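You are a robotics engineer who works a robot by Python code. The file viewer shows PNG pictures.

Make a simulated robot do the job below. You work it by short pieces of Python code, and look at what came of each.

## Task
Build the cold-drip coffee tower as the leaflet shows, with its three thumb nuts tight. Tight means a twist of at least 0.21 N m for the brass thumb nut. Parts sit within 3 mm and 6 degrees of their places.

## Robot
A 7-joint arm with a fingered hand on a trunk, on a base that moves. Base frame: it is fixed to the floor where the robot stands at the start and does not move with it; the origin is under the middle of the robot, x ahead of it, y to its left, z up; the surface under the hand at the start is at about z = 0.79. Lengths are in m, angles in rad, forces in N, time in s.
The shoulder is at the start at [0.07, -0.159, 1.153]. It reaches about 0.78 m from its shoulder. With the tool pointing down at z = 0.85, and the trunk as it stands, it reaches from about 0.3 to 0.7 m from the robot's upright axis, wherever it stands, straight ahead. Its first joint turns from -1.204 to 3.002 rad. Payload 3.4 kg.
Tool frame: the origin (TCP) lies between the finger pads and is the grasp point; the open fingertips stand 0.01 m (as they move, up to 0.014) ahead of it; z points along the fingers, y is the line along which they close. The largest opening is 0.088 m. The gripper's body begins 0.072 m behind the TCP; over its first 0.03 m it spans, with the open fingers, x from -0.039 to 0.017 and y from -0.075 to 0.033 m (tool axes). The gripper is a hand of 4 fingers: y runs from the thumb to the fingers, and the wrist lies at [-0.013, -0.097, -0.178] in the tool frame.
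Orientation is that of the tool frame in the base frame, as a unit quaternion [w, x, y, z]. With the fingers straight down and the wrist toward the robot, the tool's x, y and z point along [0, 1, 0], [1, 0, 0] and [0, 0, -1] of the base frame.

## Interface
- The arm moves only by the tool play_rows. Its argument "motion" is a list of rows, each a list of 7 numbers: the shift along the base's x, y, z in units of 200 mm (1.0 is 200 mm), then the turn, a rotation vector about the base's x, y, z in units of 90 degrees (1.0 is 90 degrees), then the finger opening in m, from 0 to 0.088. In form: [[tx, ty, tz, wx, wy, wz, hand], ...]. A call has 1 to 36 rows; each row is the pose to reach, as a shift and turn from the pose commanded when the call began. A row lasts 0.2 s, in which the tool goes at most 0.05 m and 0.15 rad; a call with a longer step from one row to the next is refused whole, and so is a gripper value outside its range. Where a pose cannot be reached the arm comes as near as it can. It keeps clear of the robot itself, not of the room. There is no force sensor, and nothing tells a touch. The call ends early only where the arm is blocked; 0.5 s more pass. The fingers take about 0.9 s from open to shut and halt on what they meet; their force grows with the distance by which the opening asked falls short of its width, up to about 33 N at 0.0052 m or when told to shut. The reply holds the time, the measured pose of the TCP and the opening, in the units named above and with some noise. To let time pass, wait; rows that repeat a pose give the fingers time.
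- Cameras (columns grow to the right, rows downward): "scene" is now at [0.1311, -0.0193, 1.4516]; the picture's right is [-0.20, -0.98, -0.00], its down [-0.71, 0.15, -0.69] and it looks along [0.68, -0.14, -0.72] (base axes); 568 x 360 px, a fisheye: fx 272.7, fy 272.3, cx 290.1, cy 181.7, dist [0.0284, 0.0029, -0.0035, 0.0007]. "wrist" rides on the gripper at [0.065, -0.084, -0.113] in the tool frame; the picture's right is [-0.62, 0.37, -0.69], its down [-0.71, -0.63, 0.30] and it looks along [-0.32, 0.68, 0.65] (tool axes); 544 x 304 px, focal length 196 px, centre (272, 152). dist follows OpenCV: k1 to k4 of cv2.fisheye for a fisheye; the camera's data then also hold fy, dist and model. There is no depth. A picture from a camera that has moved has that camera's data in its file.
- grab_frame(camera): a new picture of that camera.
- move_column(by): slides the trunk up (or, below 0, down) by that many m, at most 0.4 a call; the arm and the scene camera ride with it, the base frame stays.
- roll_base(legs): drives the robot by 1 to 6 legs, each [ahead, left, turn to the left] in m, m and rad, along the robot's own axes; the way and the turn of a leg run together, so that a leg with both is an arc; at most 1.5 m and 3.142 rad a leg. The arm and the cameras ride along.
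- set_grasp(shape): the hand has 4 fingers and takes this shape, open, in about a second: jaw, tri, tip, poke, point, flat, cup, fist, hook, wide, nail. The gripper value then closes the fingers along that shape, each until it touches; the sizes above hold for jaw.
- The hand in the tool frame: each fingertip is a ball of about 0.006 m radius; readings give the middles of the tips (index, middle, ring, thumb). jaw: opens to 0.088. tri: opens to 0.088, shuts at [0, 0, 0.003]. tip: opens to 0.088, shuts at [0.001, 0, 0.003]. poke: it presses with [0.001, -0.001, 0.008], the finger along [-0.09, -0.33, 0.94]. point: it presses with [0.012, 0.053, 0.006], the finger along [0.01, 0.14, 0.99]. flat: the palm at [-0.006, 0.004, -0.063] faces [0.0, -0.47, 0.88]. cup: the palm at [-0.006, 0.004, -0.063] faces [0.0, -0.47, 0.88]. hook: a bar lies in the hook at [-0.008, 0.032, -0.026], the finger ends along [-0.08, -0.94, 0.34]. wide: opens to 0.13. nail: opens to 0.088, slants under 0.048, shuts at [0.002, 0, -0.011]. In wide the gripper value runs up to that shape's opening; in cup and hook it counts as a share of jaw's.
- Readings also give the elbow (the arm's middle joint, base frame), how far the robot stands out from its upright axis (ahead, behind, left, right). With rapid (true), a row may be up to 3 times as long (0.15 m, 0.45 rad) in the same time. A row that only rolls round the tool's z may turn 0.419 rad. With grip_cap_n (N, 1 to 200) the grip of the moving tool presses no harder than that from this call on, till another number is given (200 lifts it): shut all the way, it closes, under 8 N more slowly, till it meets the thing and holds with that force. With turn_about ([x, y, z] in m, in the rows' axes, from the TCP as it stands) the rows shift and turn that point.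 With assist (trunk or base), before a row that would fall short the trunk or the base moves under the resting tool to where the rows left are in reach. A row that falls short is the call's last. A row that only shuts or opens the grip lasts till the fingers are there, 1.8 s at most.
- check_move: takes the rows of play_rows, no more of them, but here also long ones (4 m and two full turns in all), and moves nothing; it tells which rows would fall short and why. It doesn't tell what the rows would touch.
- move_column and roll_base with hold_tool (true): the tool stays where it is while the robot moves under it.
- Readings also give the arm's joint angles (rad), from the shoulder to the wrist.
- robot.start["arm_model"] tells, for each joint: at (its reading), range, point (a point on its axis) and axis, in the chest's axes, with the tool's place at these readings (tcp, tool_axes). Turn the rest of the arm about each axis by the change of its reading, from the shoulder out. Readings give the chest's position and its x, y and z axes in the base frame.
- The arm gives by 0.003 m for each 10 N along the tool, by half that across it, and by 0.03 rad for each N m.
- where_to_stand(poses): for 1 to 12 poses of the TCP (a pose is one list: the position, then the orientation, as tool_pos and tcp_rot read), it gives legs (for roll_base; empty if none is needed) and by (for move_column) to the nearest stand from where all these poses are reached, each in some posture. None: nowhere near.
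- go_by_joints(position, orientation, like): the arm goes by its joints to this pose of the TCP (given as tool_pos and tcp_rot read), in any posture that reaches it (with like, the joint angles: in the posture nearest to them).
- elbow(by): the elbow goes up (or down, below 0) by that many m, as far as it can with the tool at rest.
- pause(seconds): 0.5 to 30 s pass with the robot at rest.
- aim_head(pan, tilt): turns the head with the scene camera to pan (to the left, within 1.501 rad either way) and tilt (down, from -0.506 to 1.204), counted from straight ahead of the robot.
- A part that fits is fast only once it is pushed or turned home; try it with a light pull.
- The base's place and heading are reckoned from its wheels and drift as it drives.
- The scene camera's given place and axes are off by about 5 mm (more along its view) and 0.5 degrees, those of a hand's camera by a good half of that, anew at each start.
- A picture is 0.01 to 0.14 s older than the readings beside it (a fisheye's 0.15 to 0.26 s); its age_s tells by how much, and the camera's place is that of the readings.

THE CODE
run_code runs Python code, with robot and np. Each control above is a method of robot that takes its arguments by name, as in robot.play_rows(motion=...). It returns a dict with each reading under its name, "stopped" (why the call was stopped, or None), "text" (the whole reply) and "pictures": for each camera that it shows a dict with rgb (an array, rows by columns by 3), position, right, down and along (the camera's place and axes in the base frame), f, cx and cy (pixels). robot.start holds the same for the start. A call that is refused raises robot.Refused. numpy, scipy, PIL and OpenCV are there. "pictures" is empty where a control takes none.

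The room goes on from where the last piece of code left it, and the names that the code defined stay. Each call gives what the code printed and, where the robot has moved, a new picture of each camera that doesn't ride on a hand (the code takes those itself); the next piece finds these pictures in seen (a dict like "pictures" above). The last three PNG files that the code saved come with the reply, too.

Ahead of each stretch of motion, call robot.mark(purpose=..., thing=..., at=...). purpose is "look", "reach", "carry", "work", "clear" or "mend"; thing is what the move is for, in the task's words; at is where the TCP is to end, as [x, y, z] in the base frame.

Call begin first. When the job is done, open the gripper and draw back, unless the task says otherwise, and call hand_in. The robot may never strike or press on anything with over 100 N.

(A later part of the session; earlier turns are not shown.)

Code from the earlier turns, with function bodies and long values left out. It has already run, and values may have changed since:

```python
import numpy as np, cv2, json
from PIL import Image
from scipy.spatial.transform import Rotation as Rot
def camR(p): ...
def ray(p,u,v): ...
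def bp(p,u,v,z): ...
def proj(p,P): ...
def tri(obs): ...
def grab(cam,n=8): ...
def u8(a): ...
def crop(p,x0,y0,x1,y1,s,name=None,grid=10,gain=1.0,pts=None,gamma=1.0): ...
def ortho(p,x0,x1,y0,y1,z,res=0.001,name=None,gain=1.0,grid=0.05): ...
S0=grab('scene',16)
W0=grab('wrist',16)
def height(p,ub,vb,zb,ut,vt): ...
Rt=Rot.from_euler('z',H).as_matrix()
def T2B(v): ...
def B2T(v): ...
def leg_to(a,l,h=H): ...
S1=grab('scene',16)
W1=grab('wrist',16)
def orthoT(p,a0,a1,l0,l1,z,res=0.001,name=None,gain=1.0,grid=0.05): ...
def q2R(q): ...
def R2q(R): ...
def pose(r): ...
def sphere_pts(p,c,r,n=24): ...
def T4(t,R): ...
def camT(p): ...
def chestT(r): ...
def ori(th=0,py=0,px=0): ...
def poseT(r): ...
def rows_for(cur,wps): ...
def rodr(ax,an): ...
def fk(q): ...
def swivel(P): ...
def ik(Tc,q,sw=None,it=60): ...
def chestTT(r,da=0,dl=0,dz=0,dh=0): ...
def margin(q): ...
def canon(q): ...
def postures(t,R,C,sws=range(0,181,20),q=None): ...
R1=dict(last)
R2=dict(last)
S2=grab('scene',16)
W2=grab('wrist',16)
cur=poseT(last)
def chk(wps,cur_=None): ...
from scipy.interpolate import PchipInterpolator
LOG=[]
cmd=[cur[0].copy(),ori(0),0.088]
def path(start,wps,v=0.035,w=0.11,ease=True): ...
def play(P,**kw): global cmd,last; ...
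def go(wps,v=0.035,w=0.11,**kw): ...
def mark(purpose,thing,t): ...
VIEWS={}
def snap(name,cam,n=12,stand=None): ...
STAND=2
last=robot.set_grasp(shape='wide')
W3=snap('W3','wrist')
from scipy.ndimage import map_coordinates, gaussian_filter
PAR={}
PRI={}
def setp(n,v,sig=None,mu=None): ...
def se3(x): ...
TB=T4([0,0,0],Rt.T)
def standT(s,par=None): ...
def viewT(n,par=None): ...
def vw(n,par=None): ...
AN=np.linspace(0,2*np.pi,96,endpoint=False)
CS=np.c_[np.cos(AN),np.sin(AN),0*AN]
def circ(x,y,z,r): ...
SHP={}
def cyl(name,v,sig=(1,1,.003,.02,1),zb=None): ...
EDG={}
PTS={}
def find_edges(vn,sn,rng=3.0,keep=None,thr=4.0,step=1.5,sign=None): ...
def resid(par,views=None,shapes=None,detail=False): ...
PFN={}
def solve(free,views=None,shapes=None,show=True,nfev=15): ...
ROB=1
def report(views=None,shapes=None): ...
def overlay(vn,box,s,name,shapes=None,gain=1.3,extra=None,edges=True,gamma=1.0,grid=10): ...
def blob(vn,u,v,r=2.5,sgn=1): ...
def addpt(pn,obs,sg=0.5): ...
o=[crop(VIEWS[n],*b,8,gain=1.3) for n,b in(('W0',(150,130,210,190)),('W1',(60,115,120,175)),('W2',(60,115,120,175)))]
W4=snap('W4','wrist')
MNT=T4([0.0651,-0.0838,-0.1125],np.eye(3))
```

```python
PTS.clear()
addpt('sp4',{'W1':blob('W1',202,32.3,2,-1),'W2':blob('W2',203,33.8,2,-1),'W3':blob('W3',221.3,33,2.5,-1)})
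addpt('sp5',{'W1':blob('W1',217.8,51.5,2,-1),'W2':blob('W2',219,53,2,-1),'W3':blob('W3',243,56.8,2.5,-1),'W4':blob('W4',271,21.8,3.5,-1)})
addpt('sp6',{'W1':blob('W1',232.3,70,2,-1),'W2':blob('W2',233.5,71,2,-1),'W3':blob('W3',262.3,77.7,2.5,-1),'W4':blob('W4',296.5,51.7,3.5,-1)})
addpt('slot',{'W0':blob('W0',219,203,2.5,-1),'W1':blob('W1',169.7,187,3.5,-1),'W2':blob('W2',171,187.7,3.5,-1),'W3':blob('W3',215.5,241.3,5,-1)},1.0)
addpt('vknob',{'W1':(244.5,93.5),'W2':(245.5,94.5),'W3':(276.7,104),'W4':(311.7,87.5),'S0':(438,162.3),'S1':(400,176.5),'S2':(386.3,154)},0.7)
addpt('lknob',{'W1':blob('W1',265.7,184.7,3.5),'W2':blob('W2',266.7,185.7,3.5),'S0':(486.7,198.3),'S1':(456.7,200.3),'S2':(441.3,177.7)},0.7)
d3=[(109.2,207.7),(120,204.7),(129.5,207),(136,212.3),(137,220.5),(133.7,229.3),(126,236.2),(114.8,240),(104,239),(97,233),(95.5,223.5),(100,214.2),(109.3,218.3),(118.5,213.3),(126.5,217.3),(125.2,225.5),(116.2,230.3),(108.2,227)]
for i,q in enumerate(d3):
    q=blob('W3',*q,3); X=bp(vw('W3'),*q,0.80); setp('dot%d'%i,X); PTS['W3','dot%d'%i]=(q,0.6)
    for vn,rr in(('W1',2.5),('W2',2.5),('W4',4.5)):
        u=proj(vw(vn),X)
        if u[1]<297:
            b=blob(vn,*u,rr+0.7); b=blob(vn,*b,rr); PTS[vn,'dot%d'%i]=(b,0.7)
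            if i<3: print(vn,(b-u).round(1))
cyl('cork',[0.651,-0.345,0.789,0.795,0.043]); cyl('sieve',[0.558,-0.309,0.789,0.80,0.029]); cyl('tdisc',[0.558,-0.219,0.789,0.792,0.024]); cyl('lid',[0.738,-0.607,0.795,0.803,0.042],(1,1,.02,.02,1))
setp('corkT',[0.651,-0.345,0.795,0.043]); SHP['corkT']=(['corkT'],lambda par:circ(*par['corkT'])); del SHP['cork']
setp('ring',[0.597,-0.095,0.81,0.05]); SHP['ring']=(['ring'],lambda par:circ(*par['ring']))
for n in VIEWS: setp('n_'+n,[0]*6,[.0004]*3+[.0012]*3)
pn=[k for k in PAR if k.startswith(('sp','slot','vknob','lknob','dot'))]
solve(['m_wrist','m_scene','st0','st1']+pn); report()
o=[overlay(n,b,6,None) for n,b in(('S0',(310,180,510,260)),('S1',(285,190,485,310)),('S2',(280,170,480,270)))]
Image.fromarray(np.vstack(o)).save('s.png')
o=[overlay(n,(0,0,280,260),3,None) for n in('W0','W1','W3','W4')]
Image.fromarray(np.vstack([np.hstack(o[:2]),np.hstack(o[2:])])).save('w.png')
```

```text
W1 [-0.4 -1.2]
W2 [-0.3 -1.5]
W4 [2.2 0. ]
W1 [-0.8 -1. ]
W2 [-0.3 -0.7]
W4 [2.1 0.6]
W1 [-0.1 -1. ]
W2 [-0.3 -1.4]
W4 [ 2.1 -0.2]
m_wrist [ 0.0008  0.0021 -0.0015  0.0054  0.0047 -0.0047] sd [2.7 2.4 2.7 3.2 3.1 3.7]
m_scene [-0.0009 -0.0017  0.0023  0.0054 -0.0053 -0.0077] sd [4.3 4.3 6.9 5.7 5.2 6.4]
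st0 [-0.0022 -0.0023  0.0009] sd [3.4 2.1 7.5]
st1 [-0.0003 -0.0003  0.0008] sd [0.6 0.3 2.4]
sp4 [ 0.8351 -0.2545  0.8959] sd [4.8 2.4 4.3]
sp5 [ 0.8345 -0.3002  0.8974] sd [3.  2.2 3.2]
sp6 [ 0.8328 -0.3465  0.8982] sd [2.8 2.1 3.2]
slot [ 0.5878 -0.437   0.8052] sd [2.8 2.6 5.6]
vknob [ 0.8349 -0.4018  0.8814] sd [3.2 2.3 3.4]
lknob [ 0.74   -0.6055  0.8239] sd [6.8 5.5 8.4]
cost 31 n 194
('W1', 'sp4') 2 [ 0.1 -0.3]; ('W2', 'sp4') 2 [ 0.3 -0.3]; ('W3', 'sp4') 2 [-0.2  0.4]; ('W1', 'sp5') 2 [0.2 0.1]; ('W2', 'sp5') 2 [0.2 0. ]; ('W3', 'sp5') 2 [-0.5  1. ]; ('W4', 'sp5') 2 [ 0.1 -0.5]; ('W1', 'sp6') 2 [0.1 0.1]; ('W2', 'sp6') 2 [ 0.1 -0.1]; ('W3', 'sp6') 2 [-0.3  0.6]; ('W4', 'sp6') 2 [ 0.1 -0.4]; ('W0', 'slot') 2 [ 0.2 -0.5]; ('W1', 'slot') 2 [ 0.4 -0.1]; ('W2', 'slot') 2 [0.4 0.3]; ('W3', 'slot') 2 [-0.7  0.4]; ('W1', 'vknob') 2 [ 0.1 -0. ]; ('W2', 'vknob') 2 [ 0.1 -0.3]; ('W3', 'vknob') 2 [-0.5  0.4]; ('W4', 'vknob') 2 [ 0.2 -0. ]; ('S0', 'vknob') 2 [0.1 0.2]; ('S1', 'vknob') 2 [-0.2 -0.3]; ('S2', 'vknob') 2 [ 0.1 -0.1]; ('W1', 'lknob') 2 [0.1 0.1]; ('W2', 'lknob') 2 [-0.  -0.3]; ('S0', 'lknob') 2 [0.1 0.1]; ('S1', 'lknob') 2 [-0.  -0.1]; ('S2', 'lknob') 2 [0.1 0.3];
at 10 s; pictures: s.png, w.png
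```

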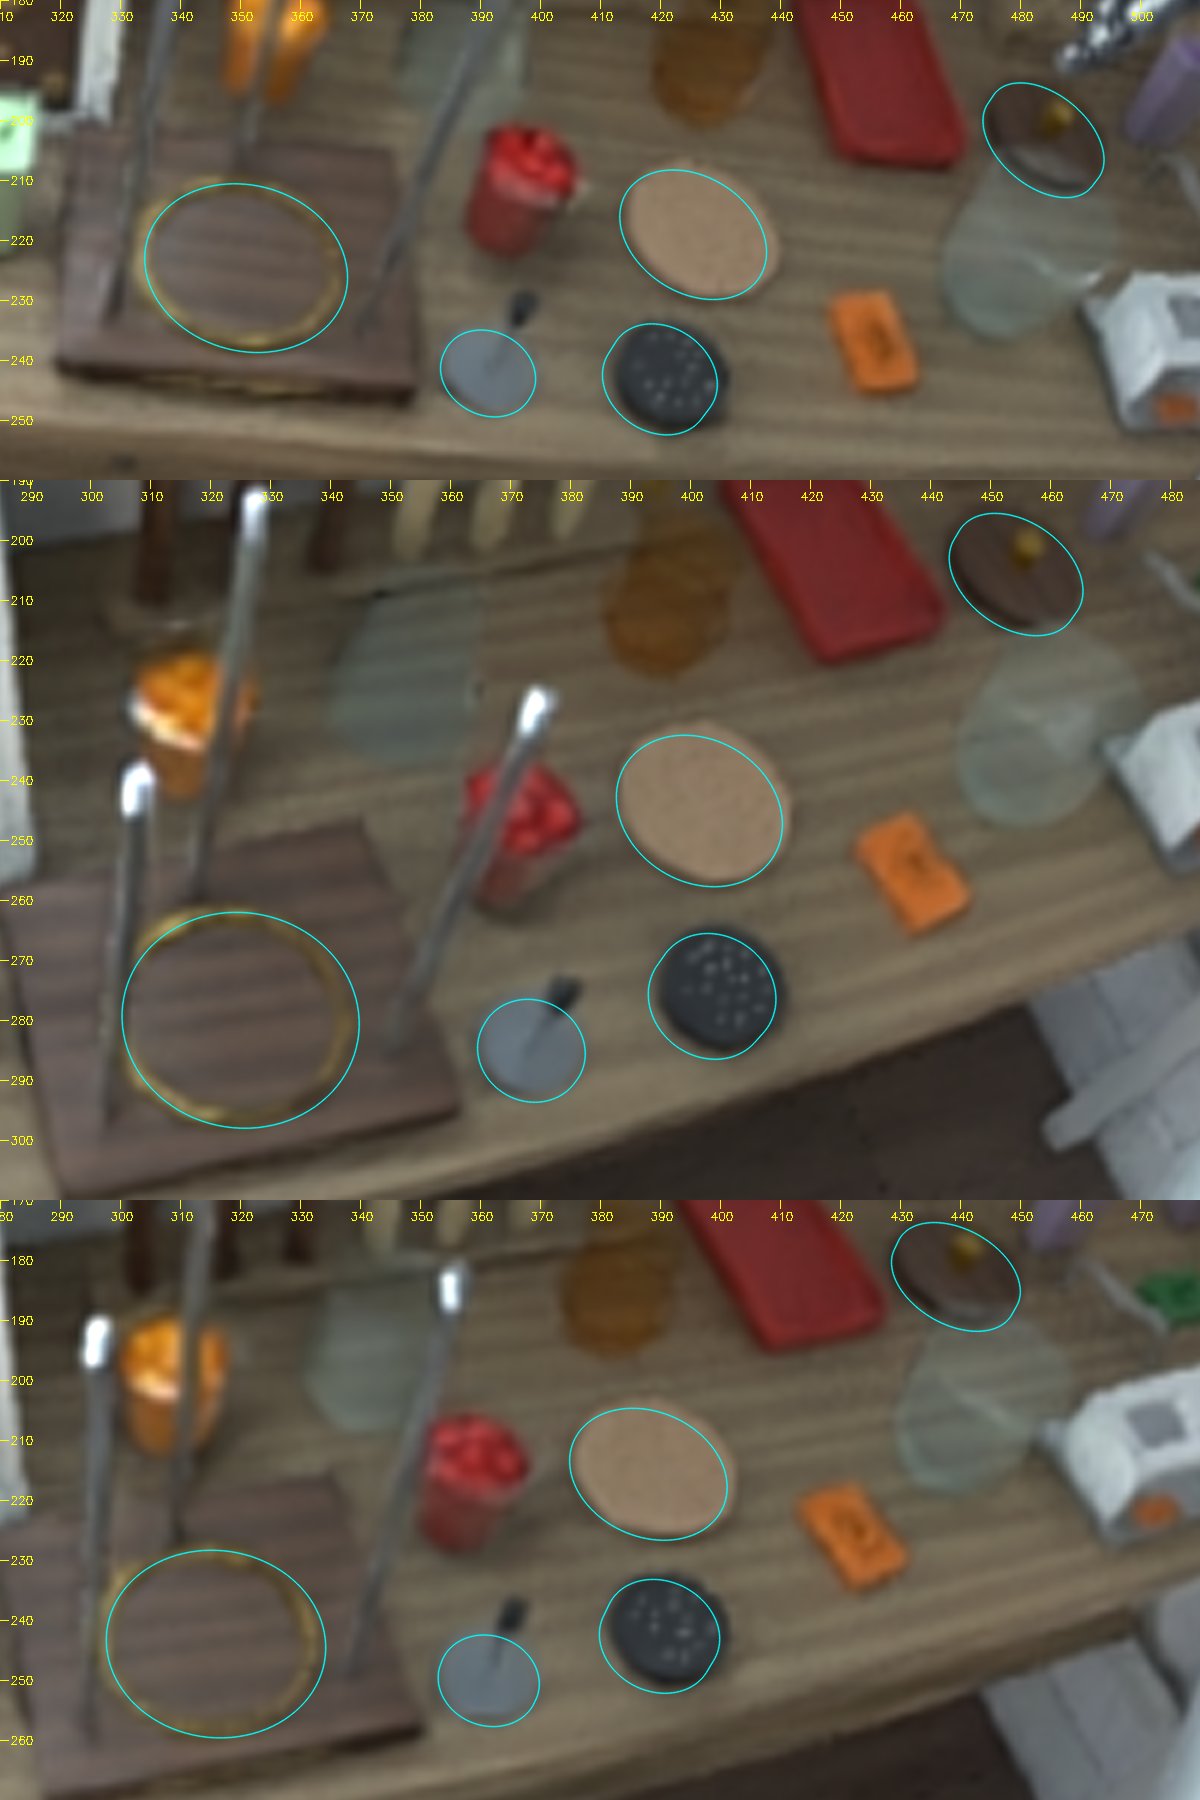

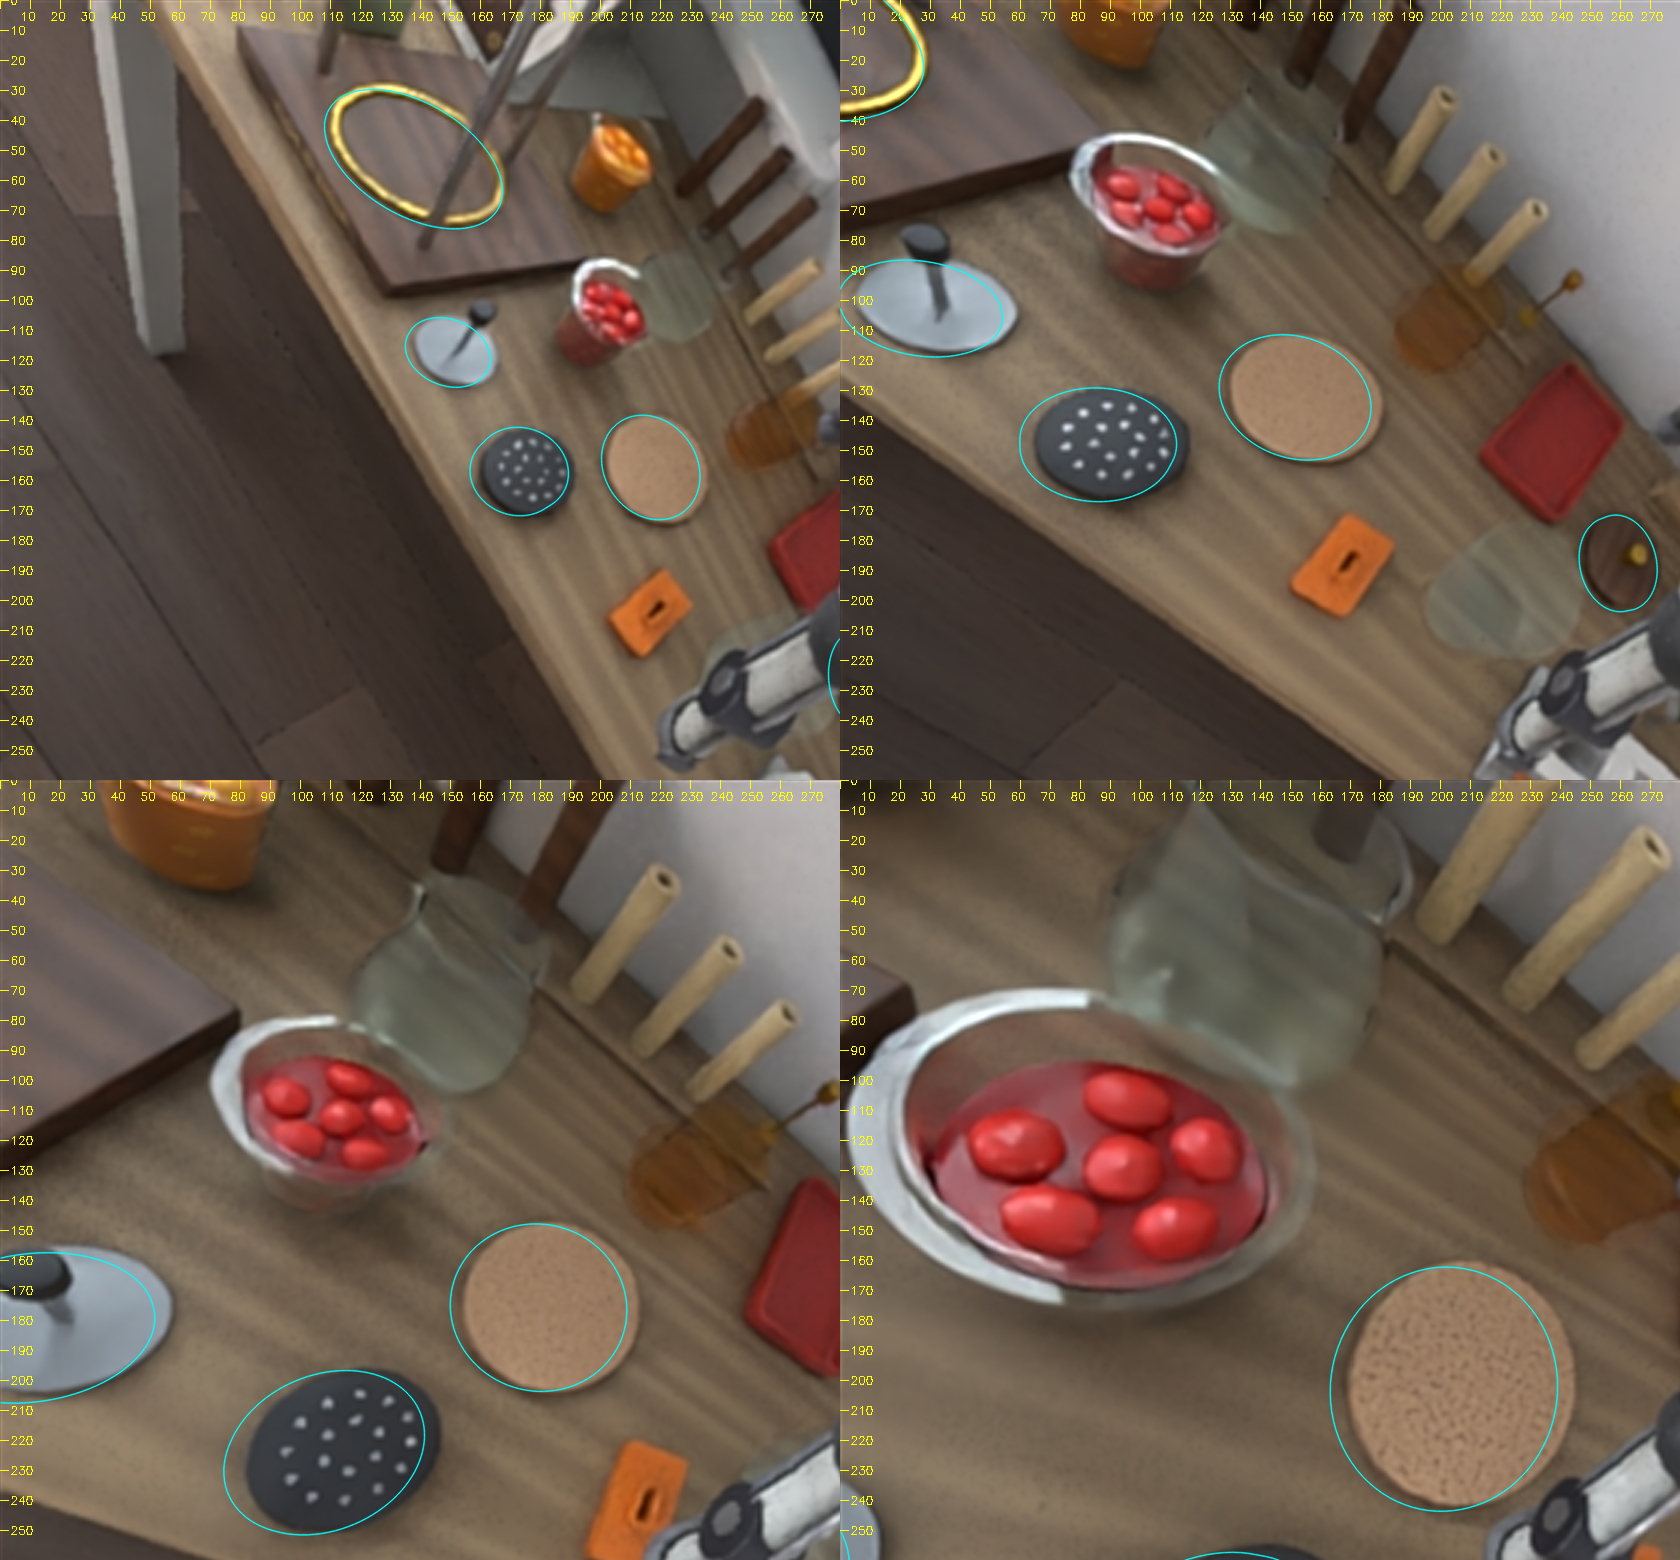

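```python
PAR['corkT'][:2]+=[0.005,-0.003]; PAR['sieve'][:2]+=[0.005,-0.003]; PAR['tdisc'][:2]+=[0.004,-0.002]; PAR['ring'][:]=[0.599,-0.094,0.81,0.049]
SHP['tdisc']=(['tdisc'],lambda par:circ(par['tdisc'][0],par['tdisc'][1],par['tdisc'][3],par['tdisc'][4]))
SV=['S0','S1','S2']; WV=['W0','W1','W2','W3','W4']
def away(pts,r): 
    return lambda e,n: np.min(np.linalg.norm(e[:,None]-np.array(pts,float)[None],axis=2),1)>r
for rng in(3.0,1.5):
    for vn in SV+WV:
        find_edges(vn,'corkT',rng*(1.5 if vn in('W3','W4') else 1),sign=(-1,-0.6,-0.5))
        find_edges(vn,'sieve',rng*(1.5 if vn in('W3','W4') else 1),sign=(1,0.7,0.3))
        kn=proj(vw(vn),np.array([0.561,-0.221,0.845]))
        if vn!='W4': find_edges(vn,'tdisc',rng,sign=(0.3,-0.3,-1),keep=away([kn],5 if vn[0]=='S' else 14))
        if vn in SV+['W0','W1','W2']: find_edges(vn,'ring',min(rng,2),sign=(-0.7,-0.8,0.6),thr=6)
    solve(['m_wrist','m_scene','st0','st1','corkT','sieve','tdisc','ring']+pn,show=rng<2)
report(shapes=['corkT','sieve','tdisc','ring'])
o=[overlay(n,b,6,None) for n,b in(('S0',(310,180,510,260)),('S1',(285,190,485,310)),('S2',(280,170,480,270)))]
Image.fromarray(np.vstack(o)).save('s.png')
o=[overlay(n,(0,0,280,260),3,None) for n in('W0','W1','W3','W4')]
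Image.fromarray(np.vstack([np.hstack(o[:2]),np.hstack(o[2:])])).save('w.png')
```

```text
m_wrist [-0.0021  0.0035 -0.0047  0.0066  0.0056 -0.0056] sd [1.8 1.8 1.9 1.6 2.  1.9]
m_scene [ 0.0005  0.0048  0.0042  0.0091 -0.0074 -0.0111] sd [2.7 2.9 2.6 3.2 2.7 2.1]
st0 [-0.0023 -0.0019  0.0042] sd [0.5 0.7 1.4]
st1 [-0.0004 -0.0003  0.0009] sd [0.2 0.1 0.9]
corkT [ 0.6516 -0.3476  0.7961  0.0439] sd [1.6 1.4 2.1 0.1]
sieve [ 0.5575 -0.3116  0.7921  0.8021  0.0295] sd [1.7 1.5 2.  2.1 0.1]
tdisc [ 0.5591 -0.2187  0.789   0.7916  0.0236] sd [1.8 1.5 3.  2.  0.1]
ring [ 0.5966 -0.0904  0.811   0.0498] sd [1.9 1.7 2.1 0.1]
sp4 [ 0.8331 -0.2517  0.8946] sd [4.3 1.7 3.5]
sp5 [ 0.8324 -0.2976  0.8965] sd [2.5 1.4 2.3]
sp6 [ 0.8307 -0.3441  0.8974] sd [2.4 1.4 2.3]
slot [ 0.5847 -0.4355  0.8041] sd [2.3 2.  4.8]
vknob [ 0.8332 -0.3996  0.8804] sd [2.6 1.6 2.6]
lknob [ 0.7419 -0.6068  0.8187] sd [4.6 4.1 5.6]
cost 294 n 2212
('S0', 'corkT') 49 mean 0.02 mad 0.14; ('S0', 'sieve') 38 mean 0.07 mad 0.15; ('S0', 'tdisc') 30 mean -0.12 mad 0.15; ('S0', 'ring') 60 mean 0.24 mad 0.24; ('S1', 'corkT') 57 mean -0.02 mad 0.21; ('S1', 'sieve') 45 mean 0.09 mad 0.13; ('S1', 'tdisc') 33 mean -0.23 mad 0.23; ('S1', 'ring') 59 mean 0.10 mad 0.23; ('S2', 'corkT') 52 mean 0.06 mad 0.16; ('S2', 'sieve') 41 mean 0.01 mad 0.13; ('S2', 'tdisc') 31 mean -0.11 mad 0.24; ('S2', 'ring') 55 mean 0.17 mad 0.22; ('W0', 'corkT') 72 mean 0.05 mad 0.13; ('W0', 'sieve') 66 mean -0.04 mad 0.17; ('W0', 'tdisc') 36 mean 0.01 mad 0.12; ('W0', 'ring') 102 mean -0.02 mad 0.18; ('W1', 'corkT') 98 mean -0.04 mad 0.15; ('W1', 'sieve') 96 mean 0.07 mad 0.18; ('W1', 'tdisc') 71 mean 0.09 mad 0.12; ('W1', 'ring') 37 mean -0.03 mad 0.12; ('W2', 'corkT') 97 mean -0.02 mad 0.15; ('W2', 'sieve') 93 mean 0.07 mad 0.20; ('W2', 'tdisc')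 70 mean 0.00 mad 0.12; ('W2', 'ring') 40 mean 0.03 mad 0.14; ('W3', 'corkT') 120 mean -0.05 mad 0.22; ('W3', 'sieve') 127 mean -0.15 mad 0.31; ('W3', 'tdisc') 71 mean 0.00 mad 0.12; ('W4', 'corkT') 163 mean 0.07 mad 0.31; ('W4', 'sieve') 99 mean 0.01 mad 0.15;
at 10 s; pictures: s.png, w.png
```

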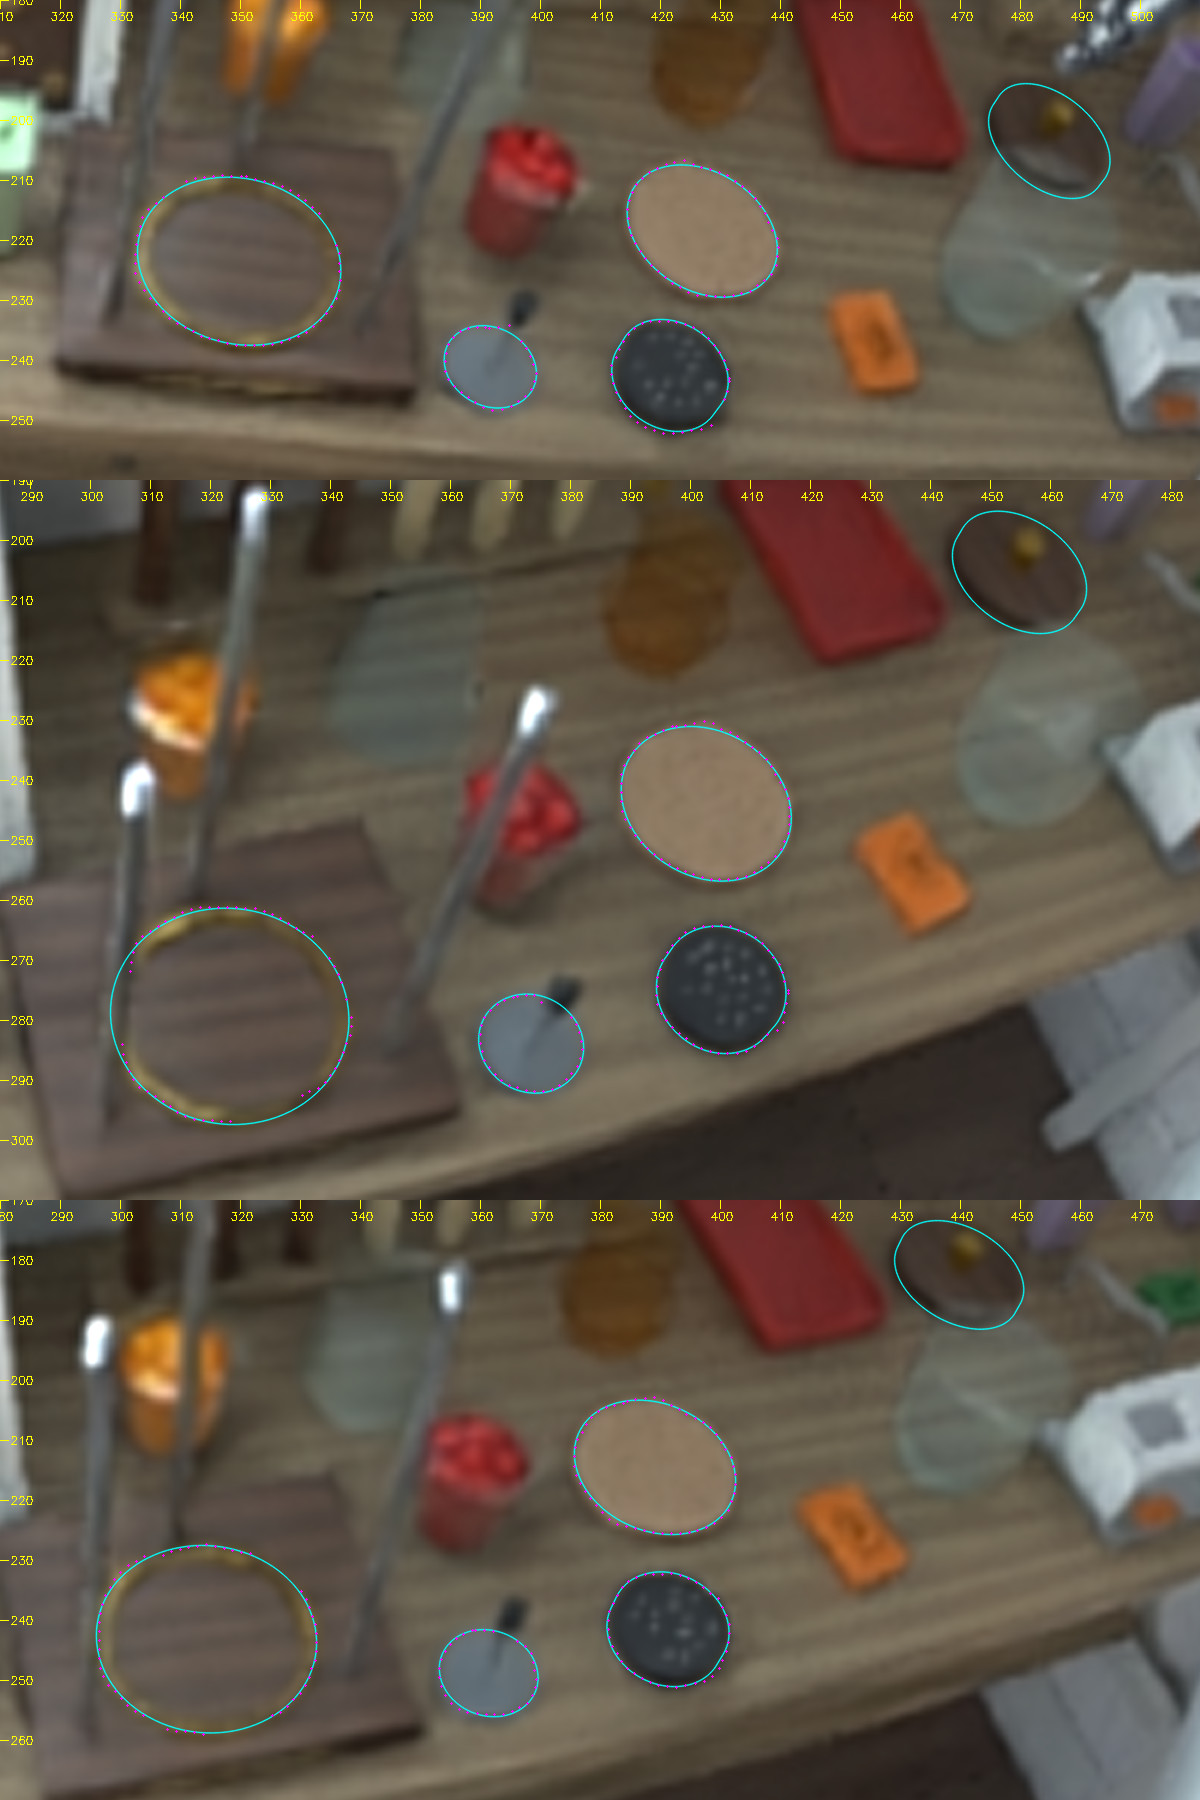

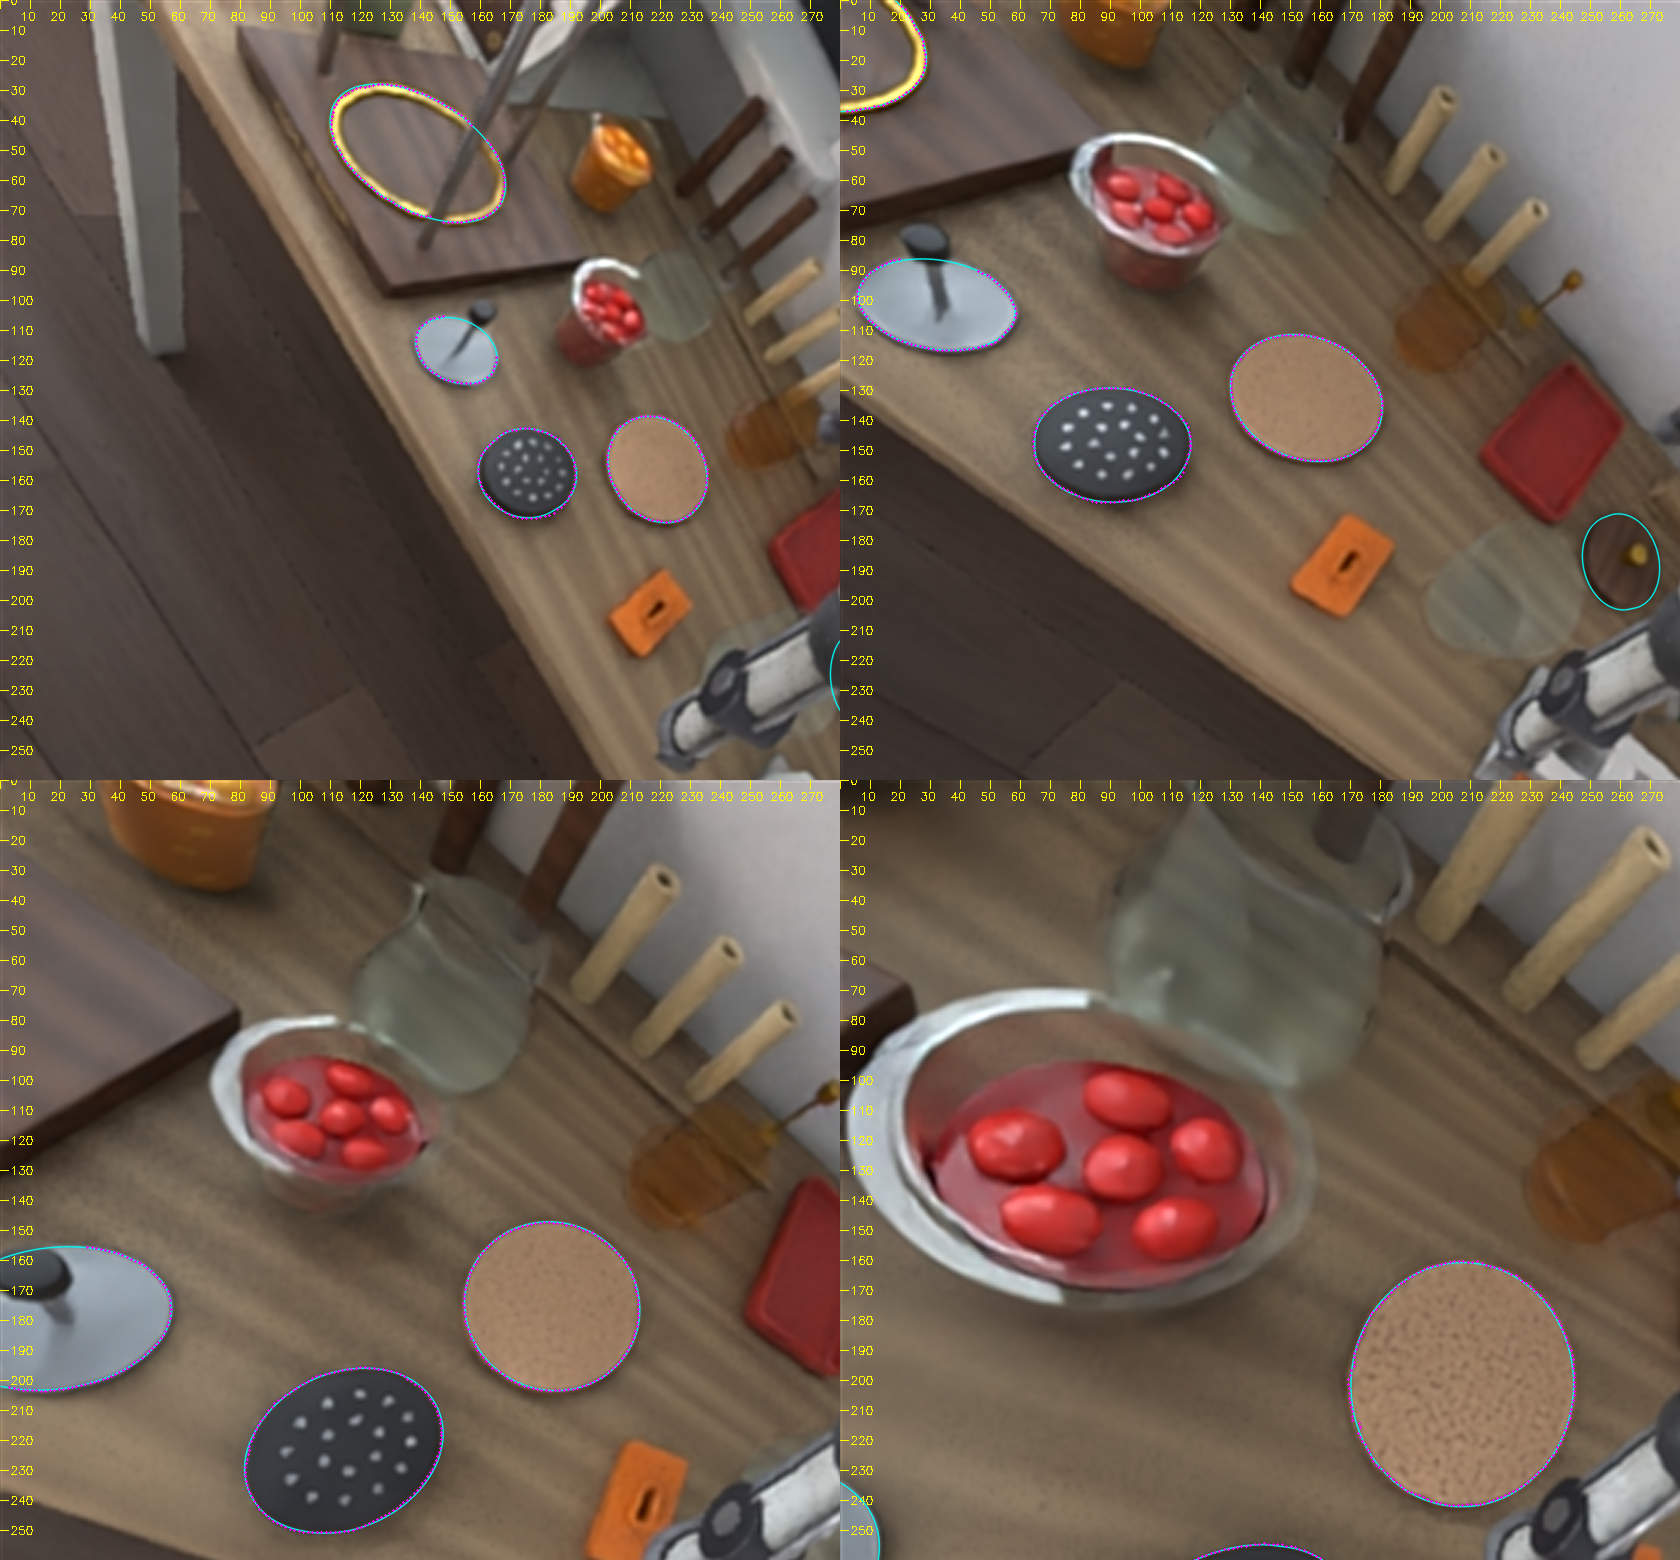

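```python
def est_mnt():
    global MNT
    Ms=[np.linalg.inv(T4(*pose(p['r'])))@camT(p) for p in VIEWS.values() if p['cam']=='wrist']
    MNT=T4(np.mean([M[:3,3] for M in Ms],0),Rot.from_matrix([M[:3,:3] for M in Ms]).mean().as_matrix())
est_mnt(); print(MNT.round(4))
def toolT(vn,par=None):
    p=VIEWS[vn]
    if p['cam']=='wrist': T=TB@camT(p)@np.linalg.inv(MNT)
    elif 'W'+vn[1:] in VIEWS: return toolT('W'+vn[1:],par)
    else: T=TB@T4(*pose(p['r']))
    return standT(p['stand'],par)@T
def tipsW(vn,par=None):
    T=toolT(vn,par); return np.array(VIEWS[vn]['r']['fingertips'])@T[:3,:3].T+T[:3,3]
def tipcirc(vn,n=24): 
    p=vw(vn); out=[]
    for c in tipsW(vn):
        d=c-p['position']; d/=np.linalg.norm(d); e1=np.cross(d,[0.1,0.2,1]); e1/=np.linalg.norm(e1); e2=np.cross(d,e1)
        an=np.linspace(0,2*np.pi,n,endpoint=False); out.append(c+0.006*(np.outer(np.cos(an),e1)+np.outer(np.sin(an),e2)))
    return np.concatenate(out)
o=[overlay(n,(200,110,330,285),6,None,shapes=[],extra=tipcirc(n),gain=1.6) for n in('W2','W4')]
Image.fromarray(np.hstack(o)).save('w.png')
for n,xy in(('rodL',(0.565,-0.029)),('rodR',(0.565,-0.151)),('rodB',(0.657,-0.0905))):
    cyl(n,[xy[0],xy[1],0.809,1.075,0.004],(1,1,.001,.02,.001))
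setp('board',[0.603,-0.0905,0.0,0.809,0.075,0.085])
def boxpts(b,z0=0.79):
    c=np.array([[1,1],[1,-1],[-1,-1],[-1,1]])*b[4:6]; c=c@rodr([0,0,1],b[2])[:2,:2].T+b[:2]
    return np.r_[np.c_[c,[b[3]]*4],np.c_[c,[z0]*4]]
SHP['board']=(['board'],lambda par:boxpts(par['board'],par['board'][3]))
sh=['rodL','rodR','rodB','board','ring']
o=[overlay(n,b,6,None,shapes=sh) for n,b in(('S0',(310,130,410,260)),('S1',(280,185,385,315)),('S2',(275,145,365,275)))]
Image.fromarray(np.hstack(o)).save('s.png')
o=[overlay(n,b,5,None,shapes=sh) for n,b in(('W0',(70,0,220,130)),('W3',(0,10,100,140)))]
Image.fromarray(np.hstack(o)).save('s2.png')
```

```text
[[-0.6195 -0.7144 -0.3253  0.0651]
 [ 0.3678 -0.6303  0.6837 -0.0833]
 [-0.6934  0.3039  0.6533 -0.1123]
 [ 0.      0.      0.      1.    ]]
at 10 s; pictures: w.png, s.png, s2.png
```

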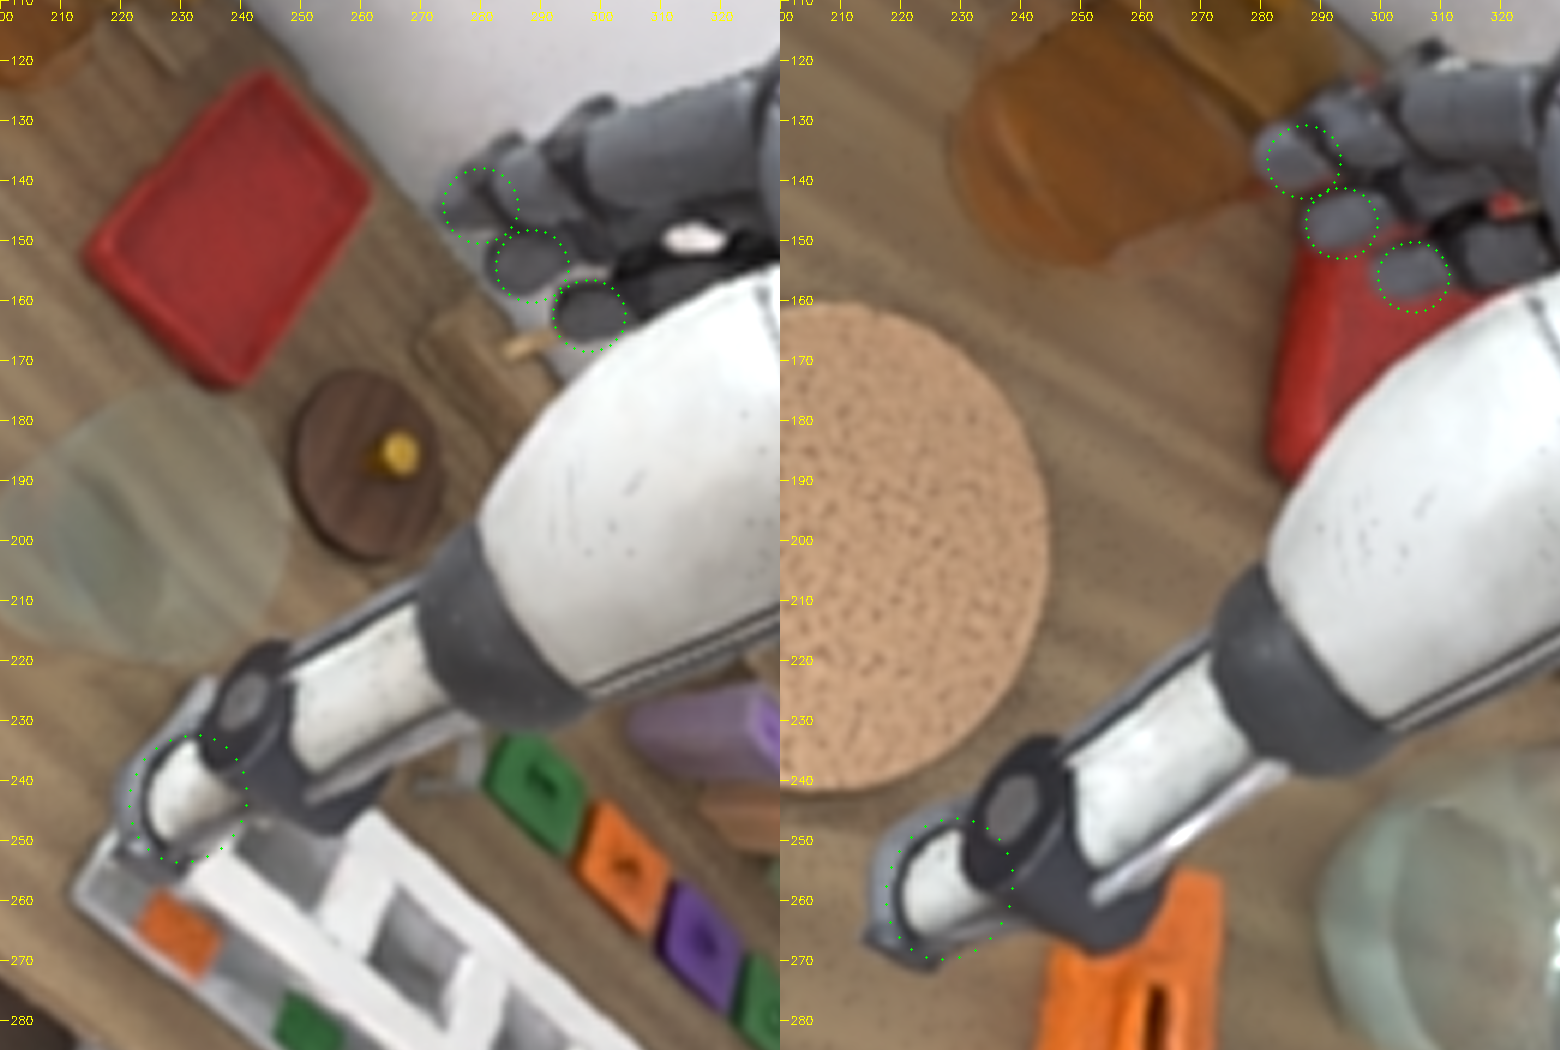

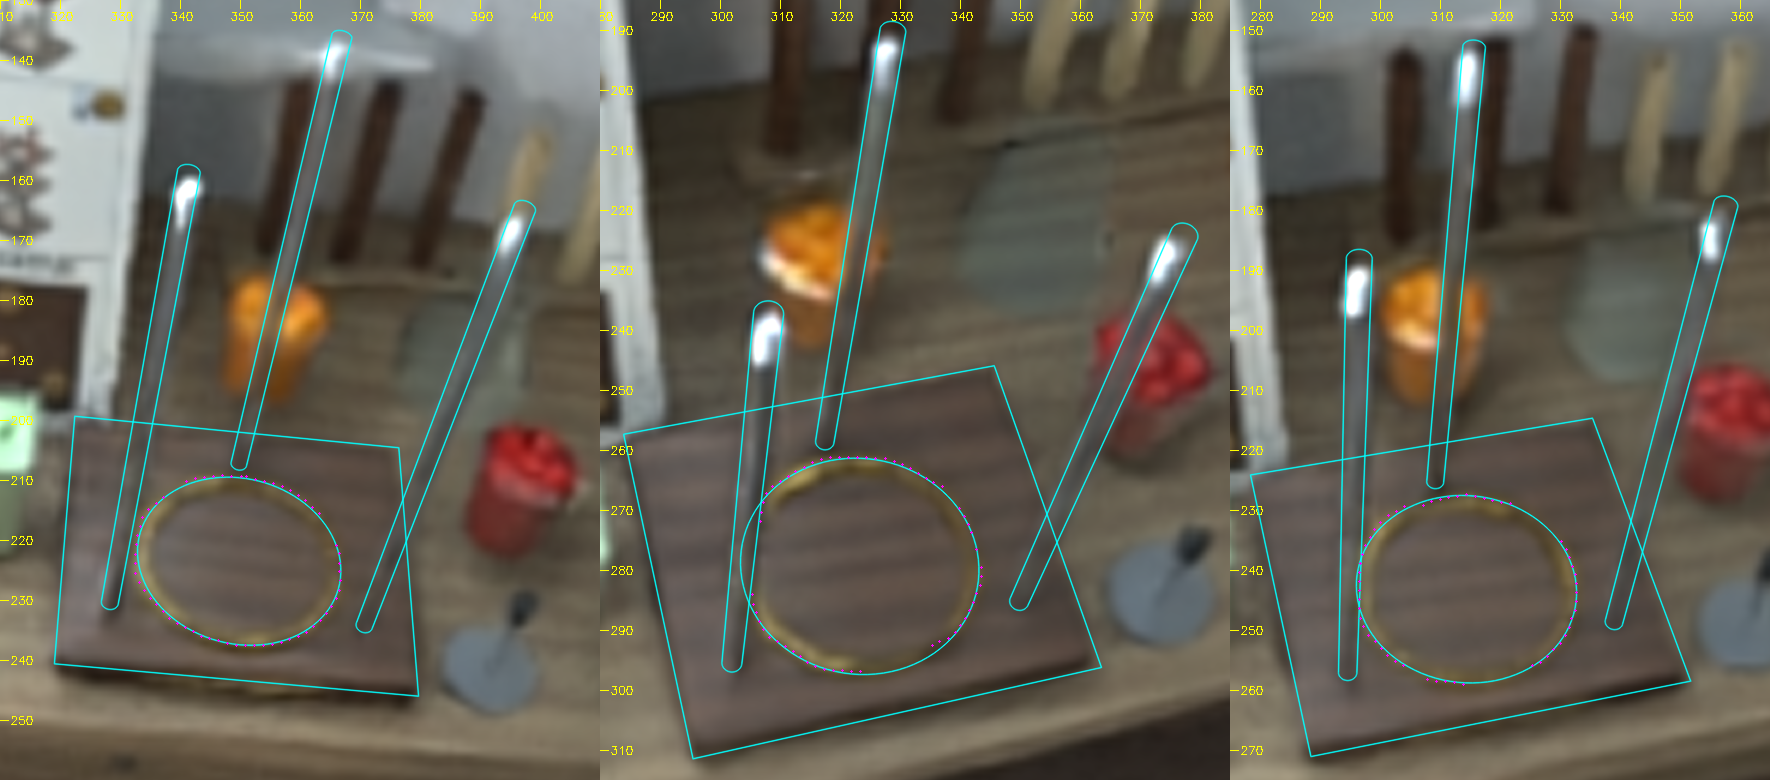

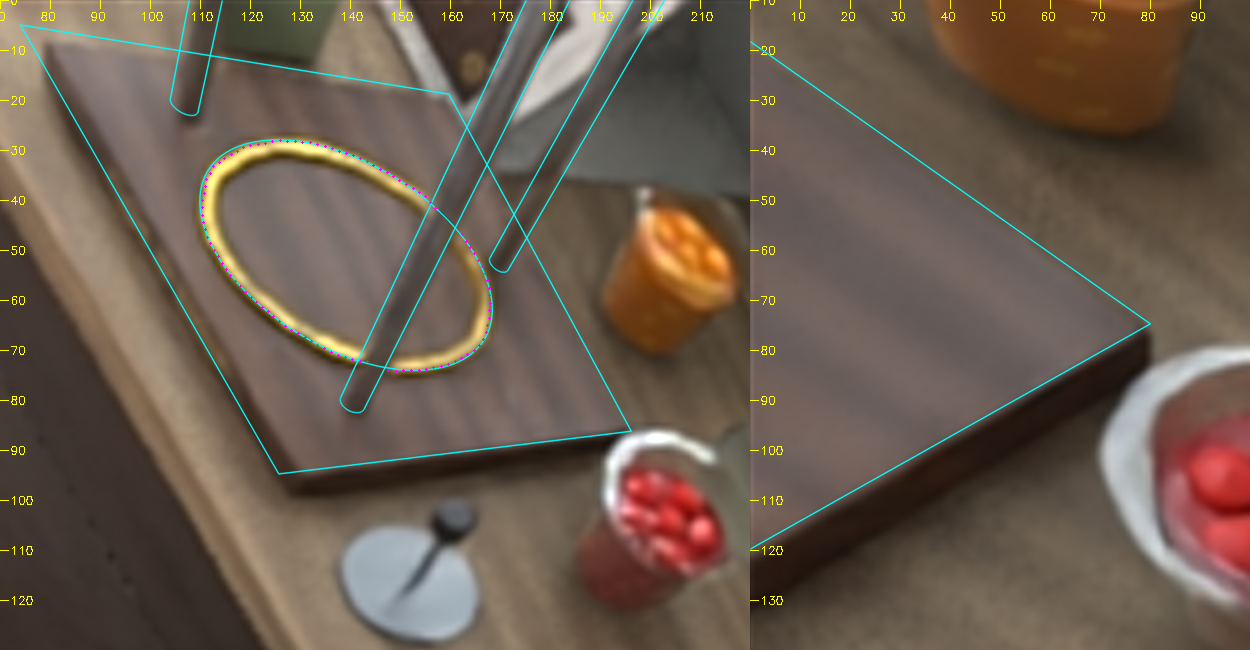

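```python
def poseT(r,stand=None):
    T=standT(STAND if stand is None else stand)@TB@T4(*pose(r)); return T[:3,3],T[:3,:3]
def rows_for(cur,wps):
    t0,R0=cur[:2]; M=Rt@standT(STAND)[:3,:3].T
    return [list(map(float,np.r_[M@(np.array(t)-t0)/0.2,M@Rot.from_matrix(R@R0.T).as_rotvec()/(np.pi/2),g])) for t,R,g in wps]
def mark(purpose,thing,t): robot.mark(purpose=purpose,thing=thing,at=[float(x) for x in (np.linalg.inv(standT(STAND)@TB)@np.r_[t,1])[:3]])
def actual():
    p=robot.grab_frame(camera='wrist')['pictures']['wrist']; return standT(STAND)@TB@camT(p)@np.linalg.inv(MNT)
def dev():
    T=actual(); print('  actual',T[:3,3].round(4),'dev mm',((T[:3,3]-cmd[0])*1000).round(1),'mrad',(Rot.from_matrix(T[:3,:3]@cmd[1].T).as_rotvec()*1000).round(1)); return T
def sync():
    global cmd
    T=dev(); cmd=[T[:3,3].copy(),T[:3,:3].copy(),cmd[2]]
def chk(wps):
    r=robot.check_move(motion=rows_for(cmd,wps)); return r['text'].split('\n')[0]
def grip(g,**kw): return play([(cmd[0],cmd[1],g)],**kw)
sync()
c=PAR['corkT'][:2]; Rg=ori(-22)
go([(np.r_[c,0.83],Rg,0.10),(np.r_[c,0.812],Rg,0.10)],v=0.025)
dev()
W5=snap('W5','wrist')
overlay('W5',(130,90,350,304),5,'w.png',shapes=['corkT'],extra=tipcirc('W5'),gain=1.4)
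print(last['fingertips'],tipsW('W5').round(4))
```

```text
actual [ 0.6481 -0.3453  0.8866] dev mm [0.1 0.7 1.6] mrad [ 7.6 -0.9  8.6]
t 11.5 pos [ 0.6523 -0.3467  0.8094] err mm [ 0.7  1.  -2.6] mrad [ 0.  3. -2.] open 0.0997 stopped None
  actual [ 0.6508 -0.3469  0.8107] dev mm [-0.8  0.7 -1.3] mrad [0.7 3.3 0.3]
[[0.005, 0.0554, -0.0007], [-0.0088, 0.0563, -0.0001], [-0.0234, 0.0564, -0.0026], [0.0003, -0.0561, -0.002]] [[ 0.704  -0.363   0.8112]
 [ 0.6997 -0.3762  0.8106]
 [ 0.6943 -0.3897  0.8131]
 [ 0.5989 -0.3257  0.8128]]
at 11 s; pictures: scene, w.png
```

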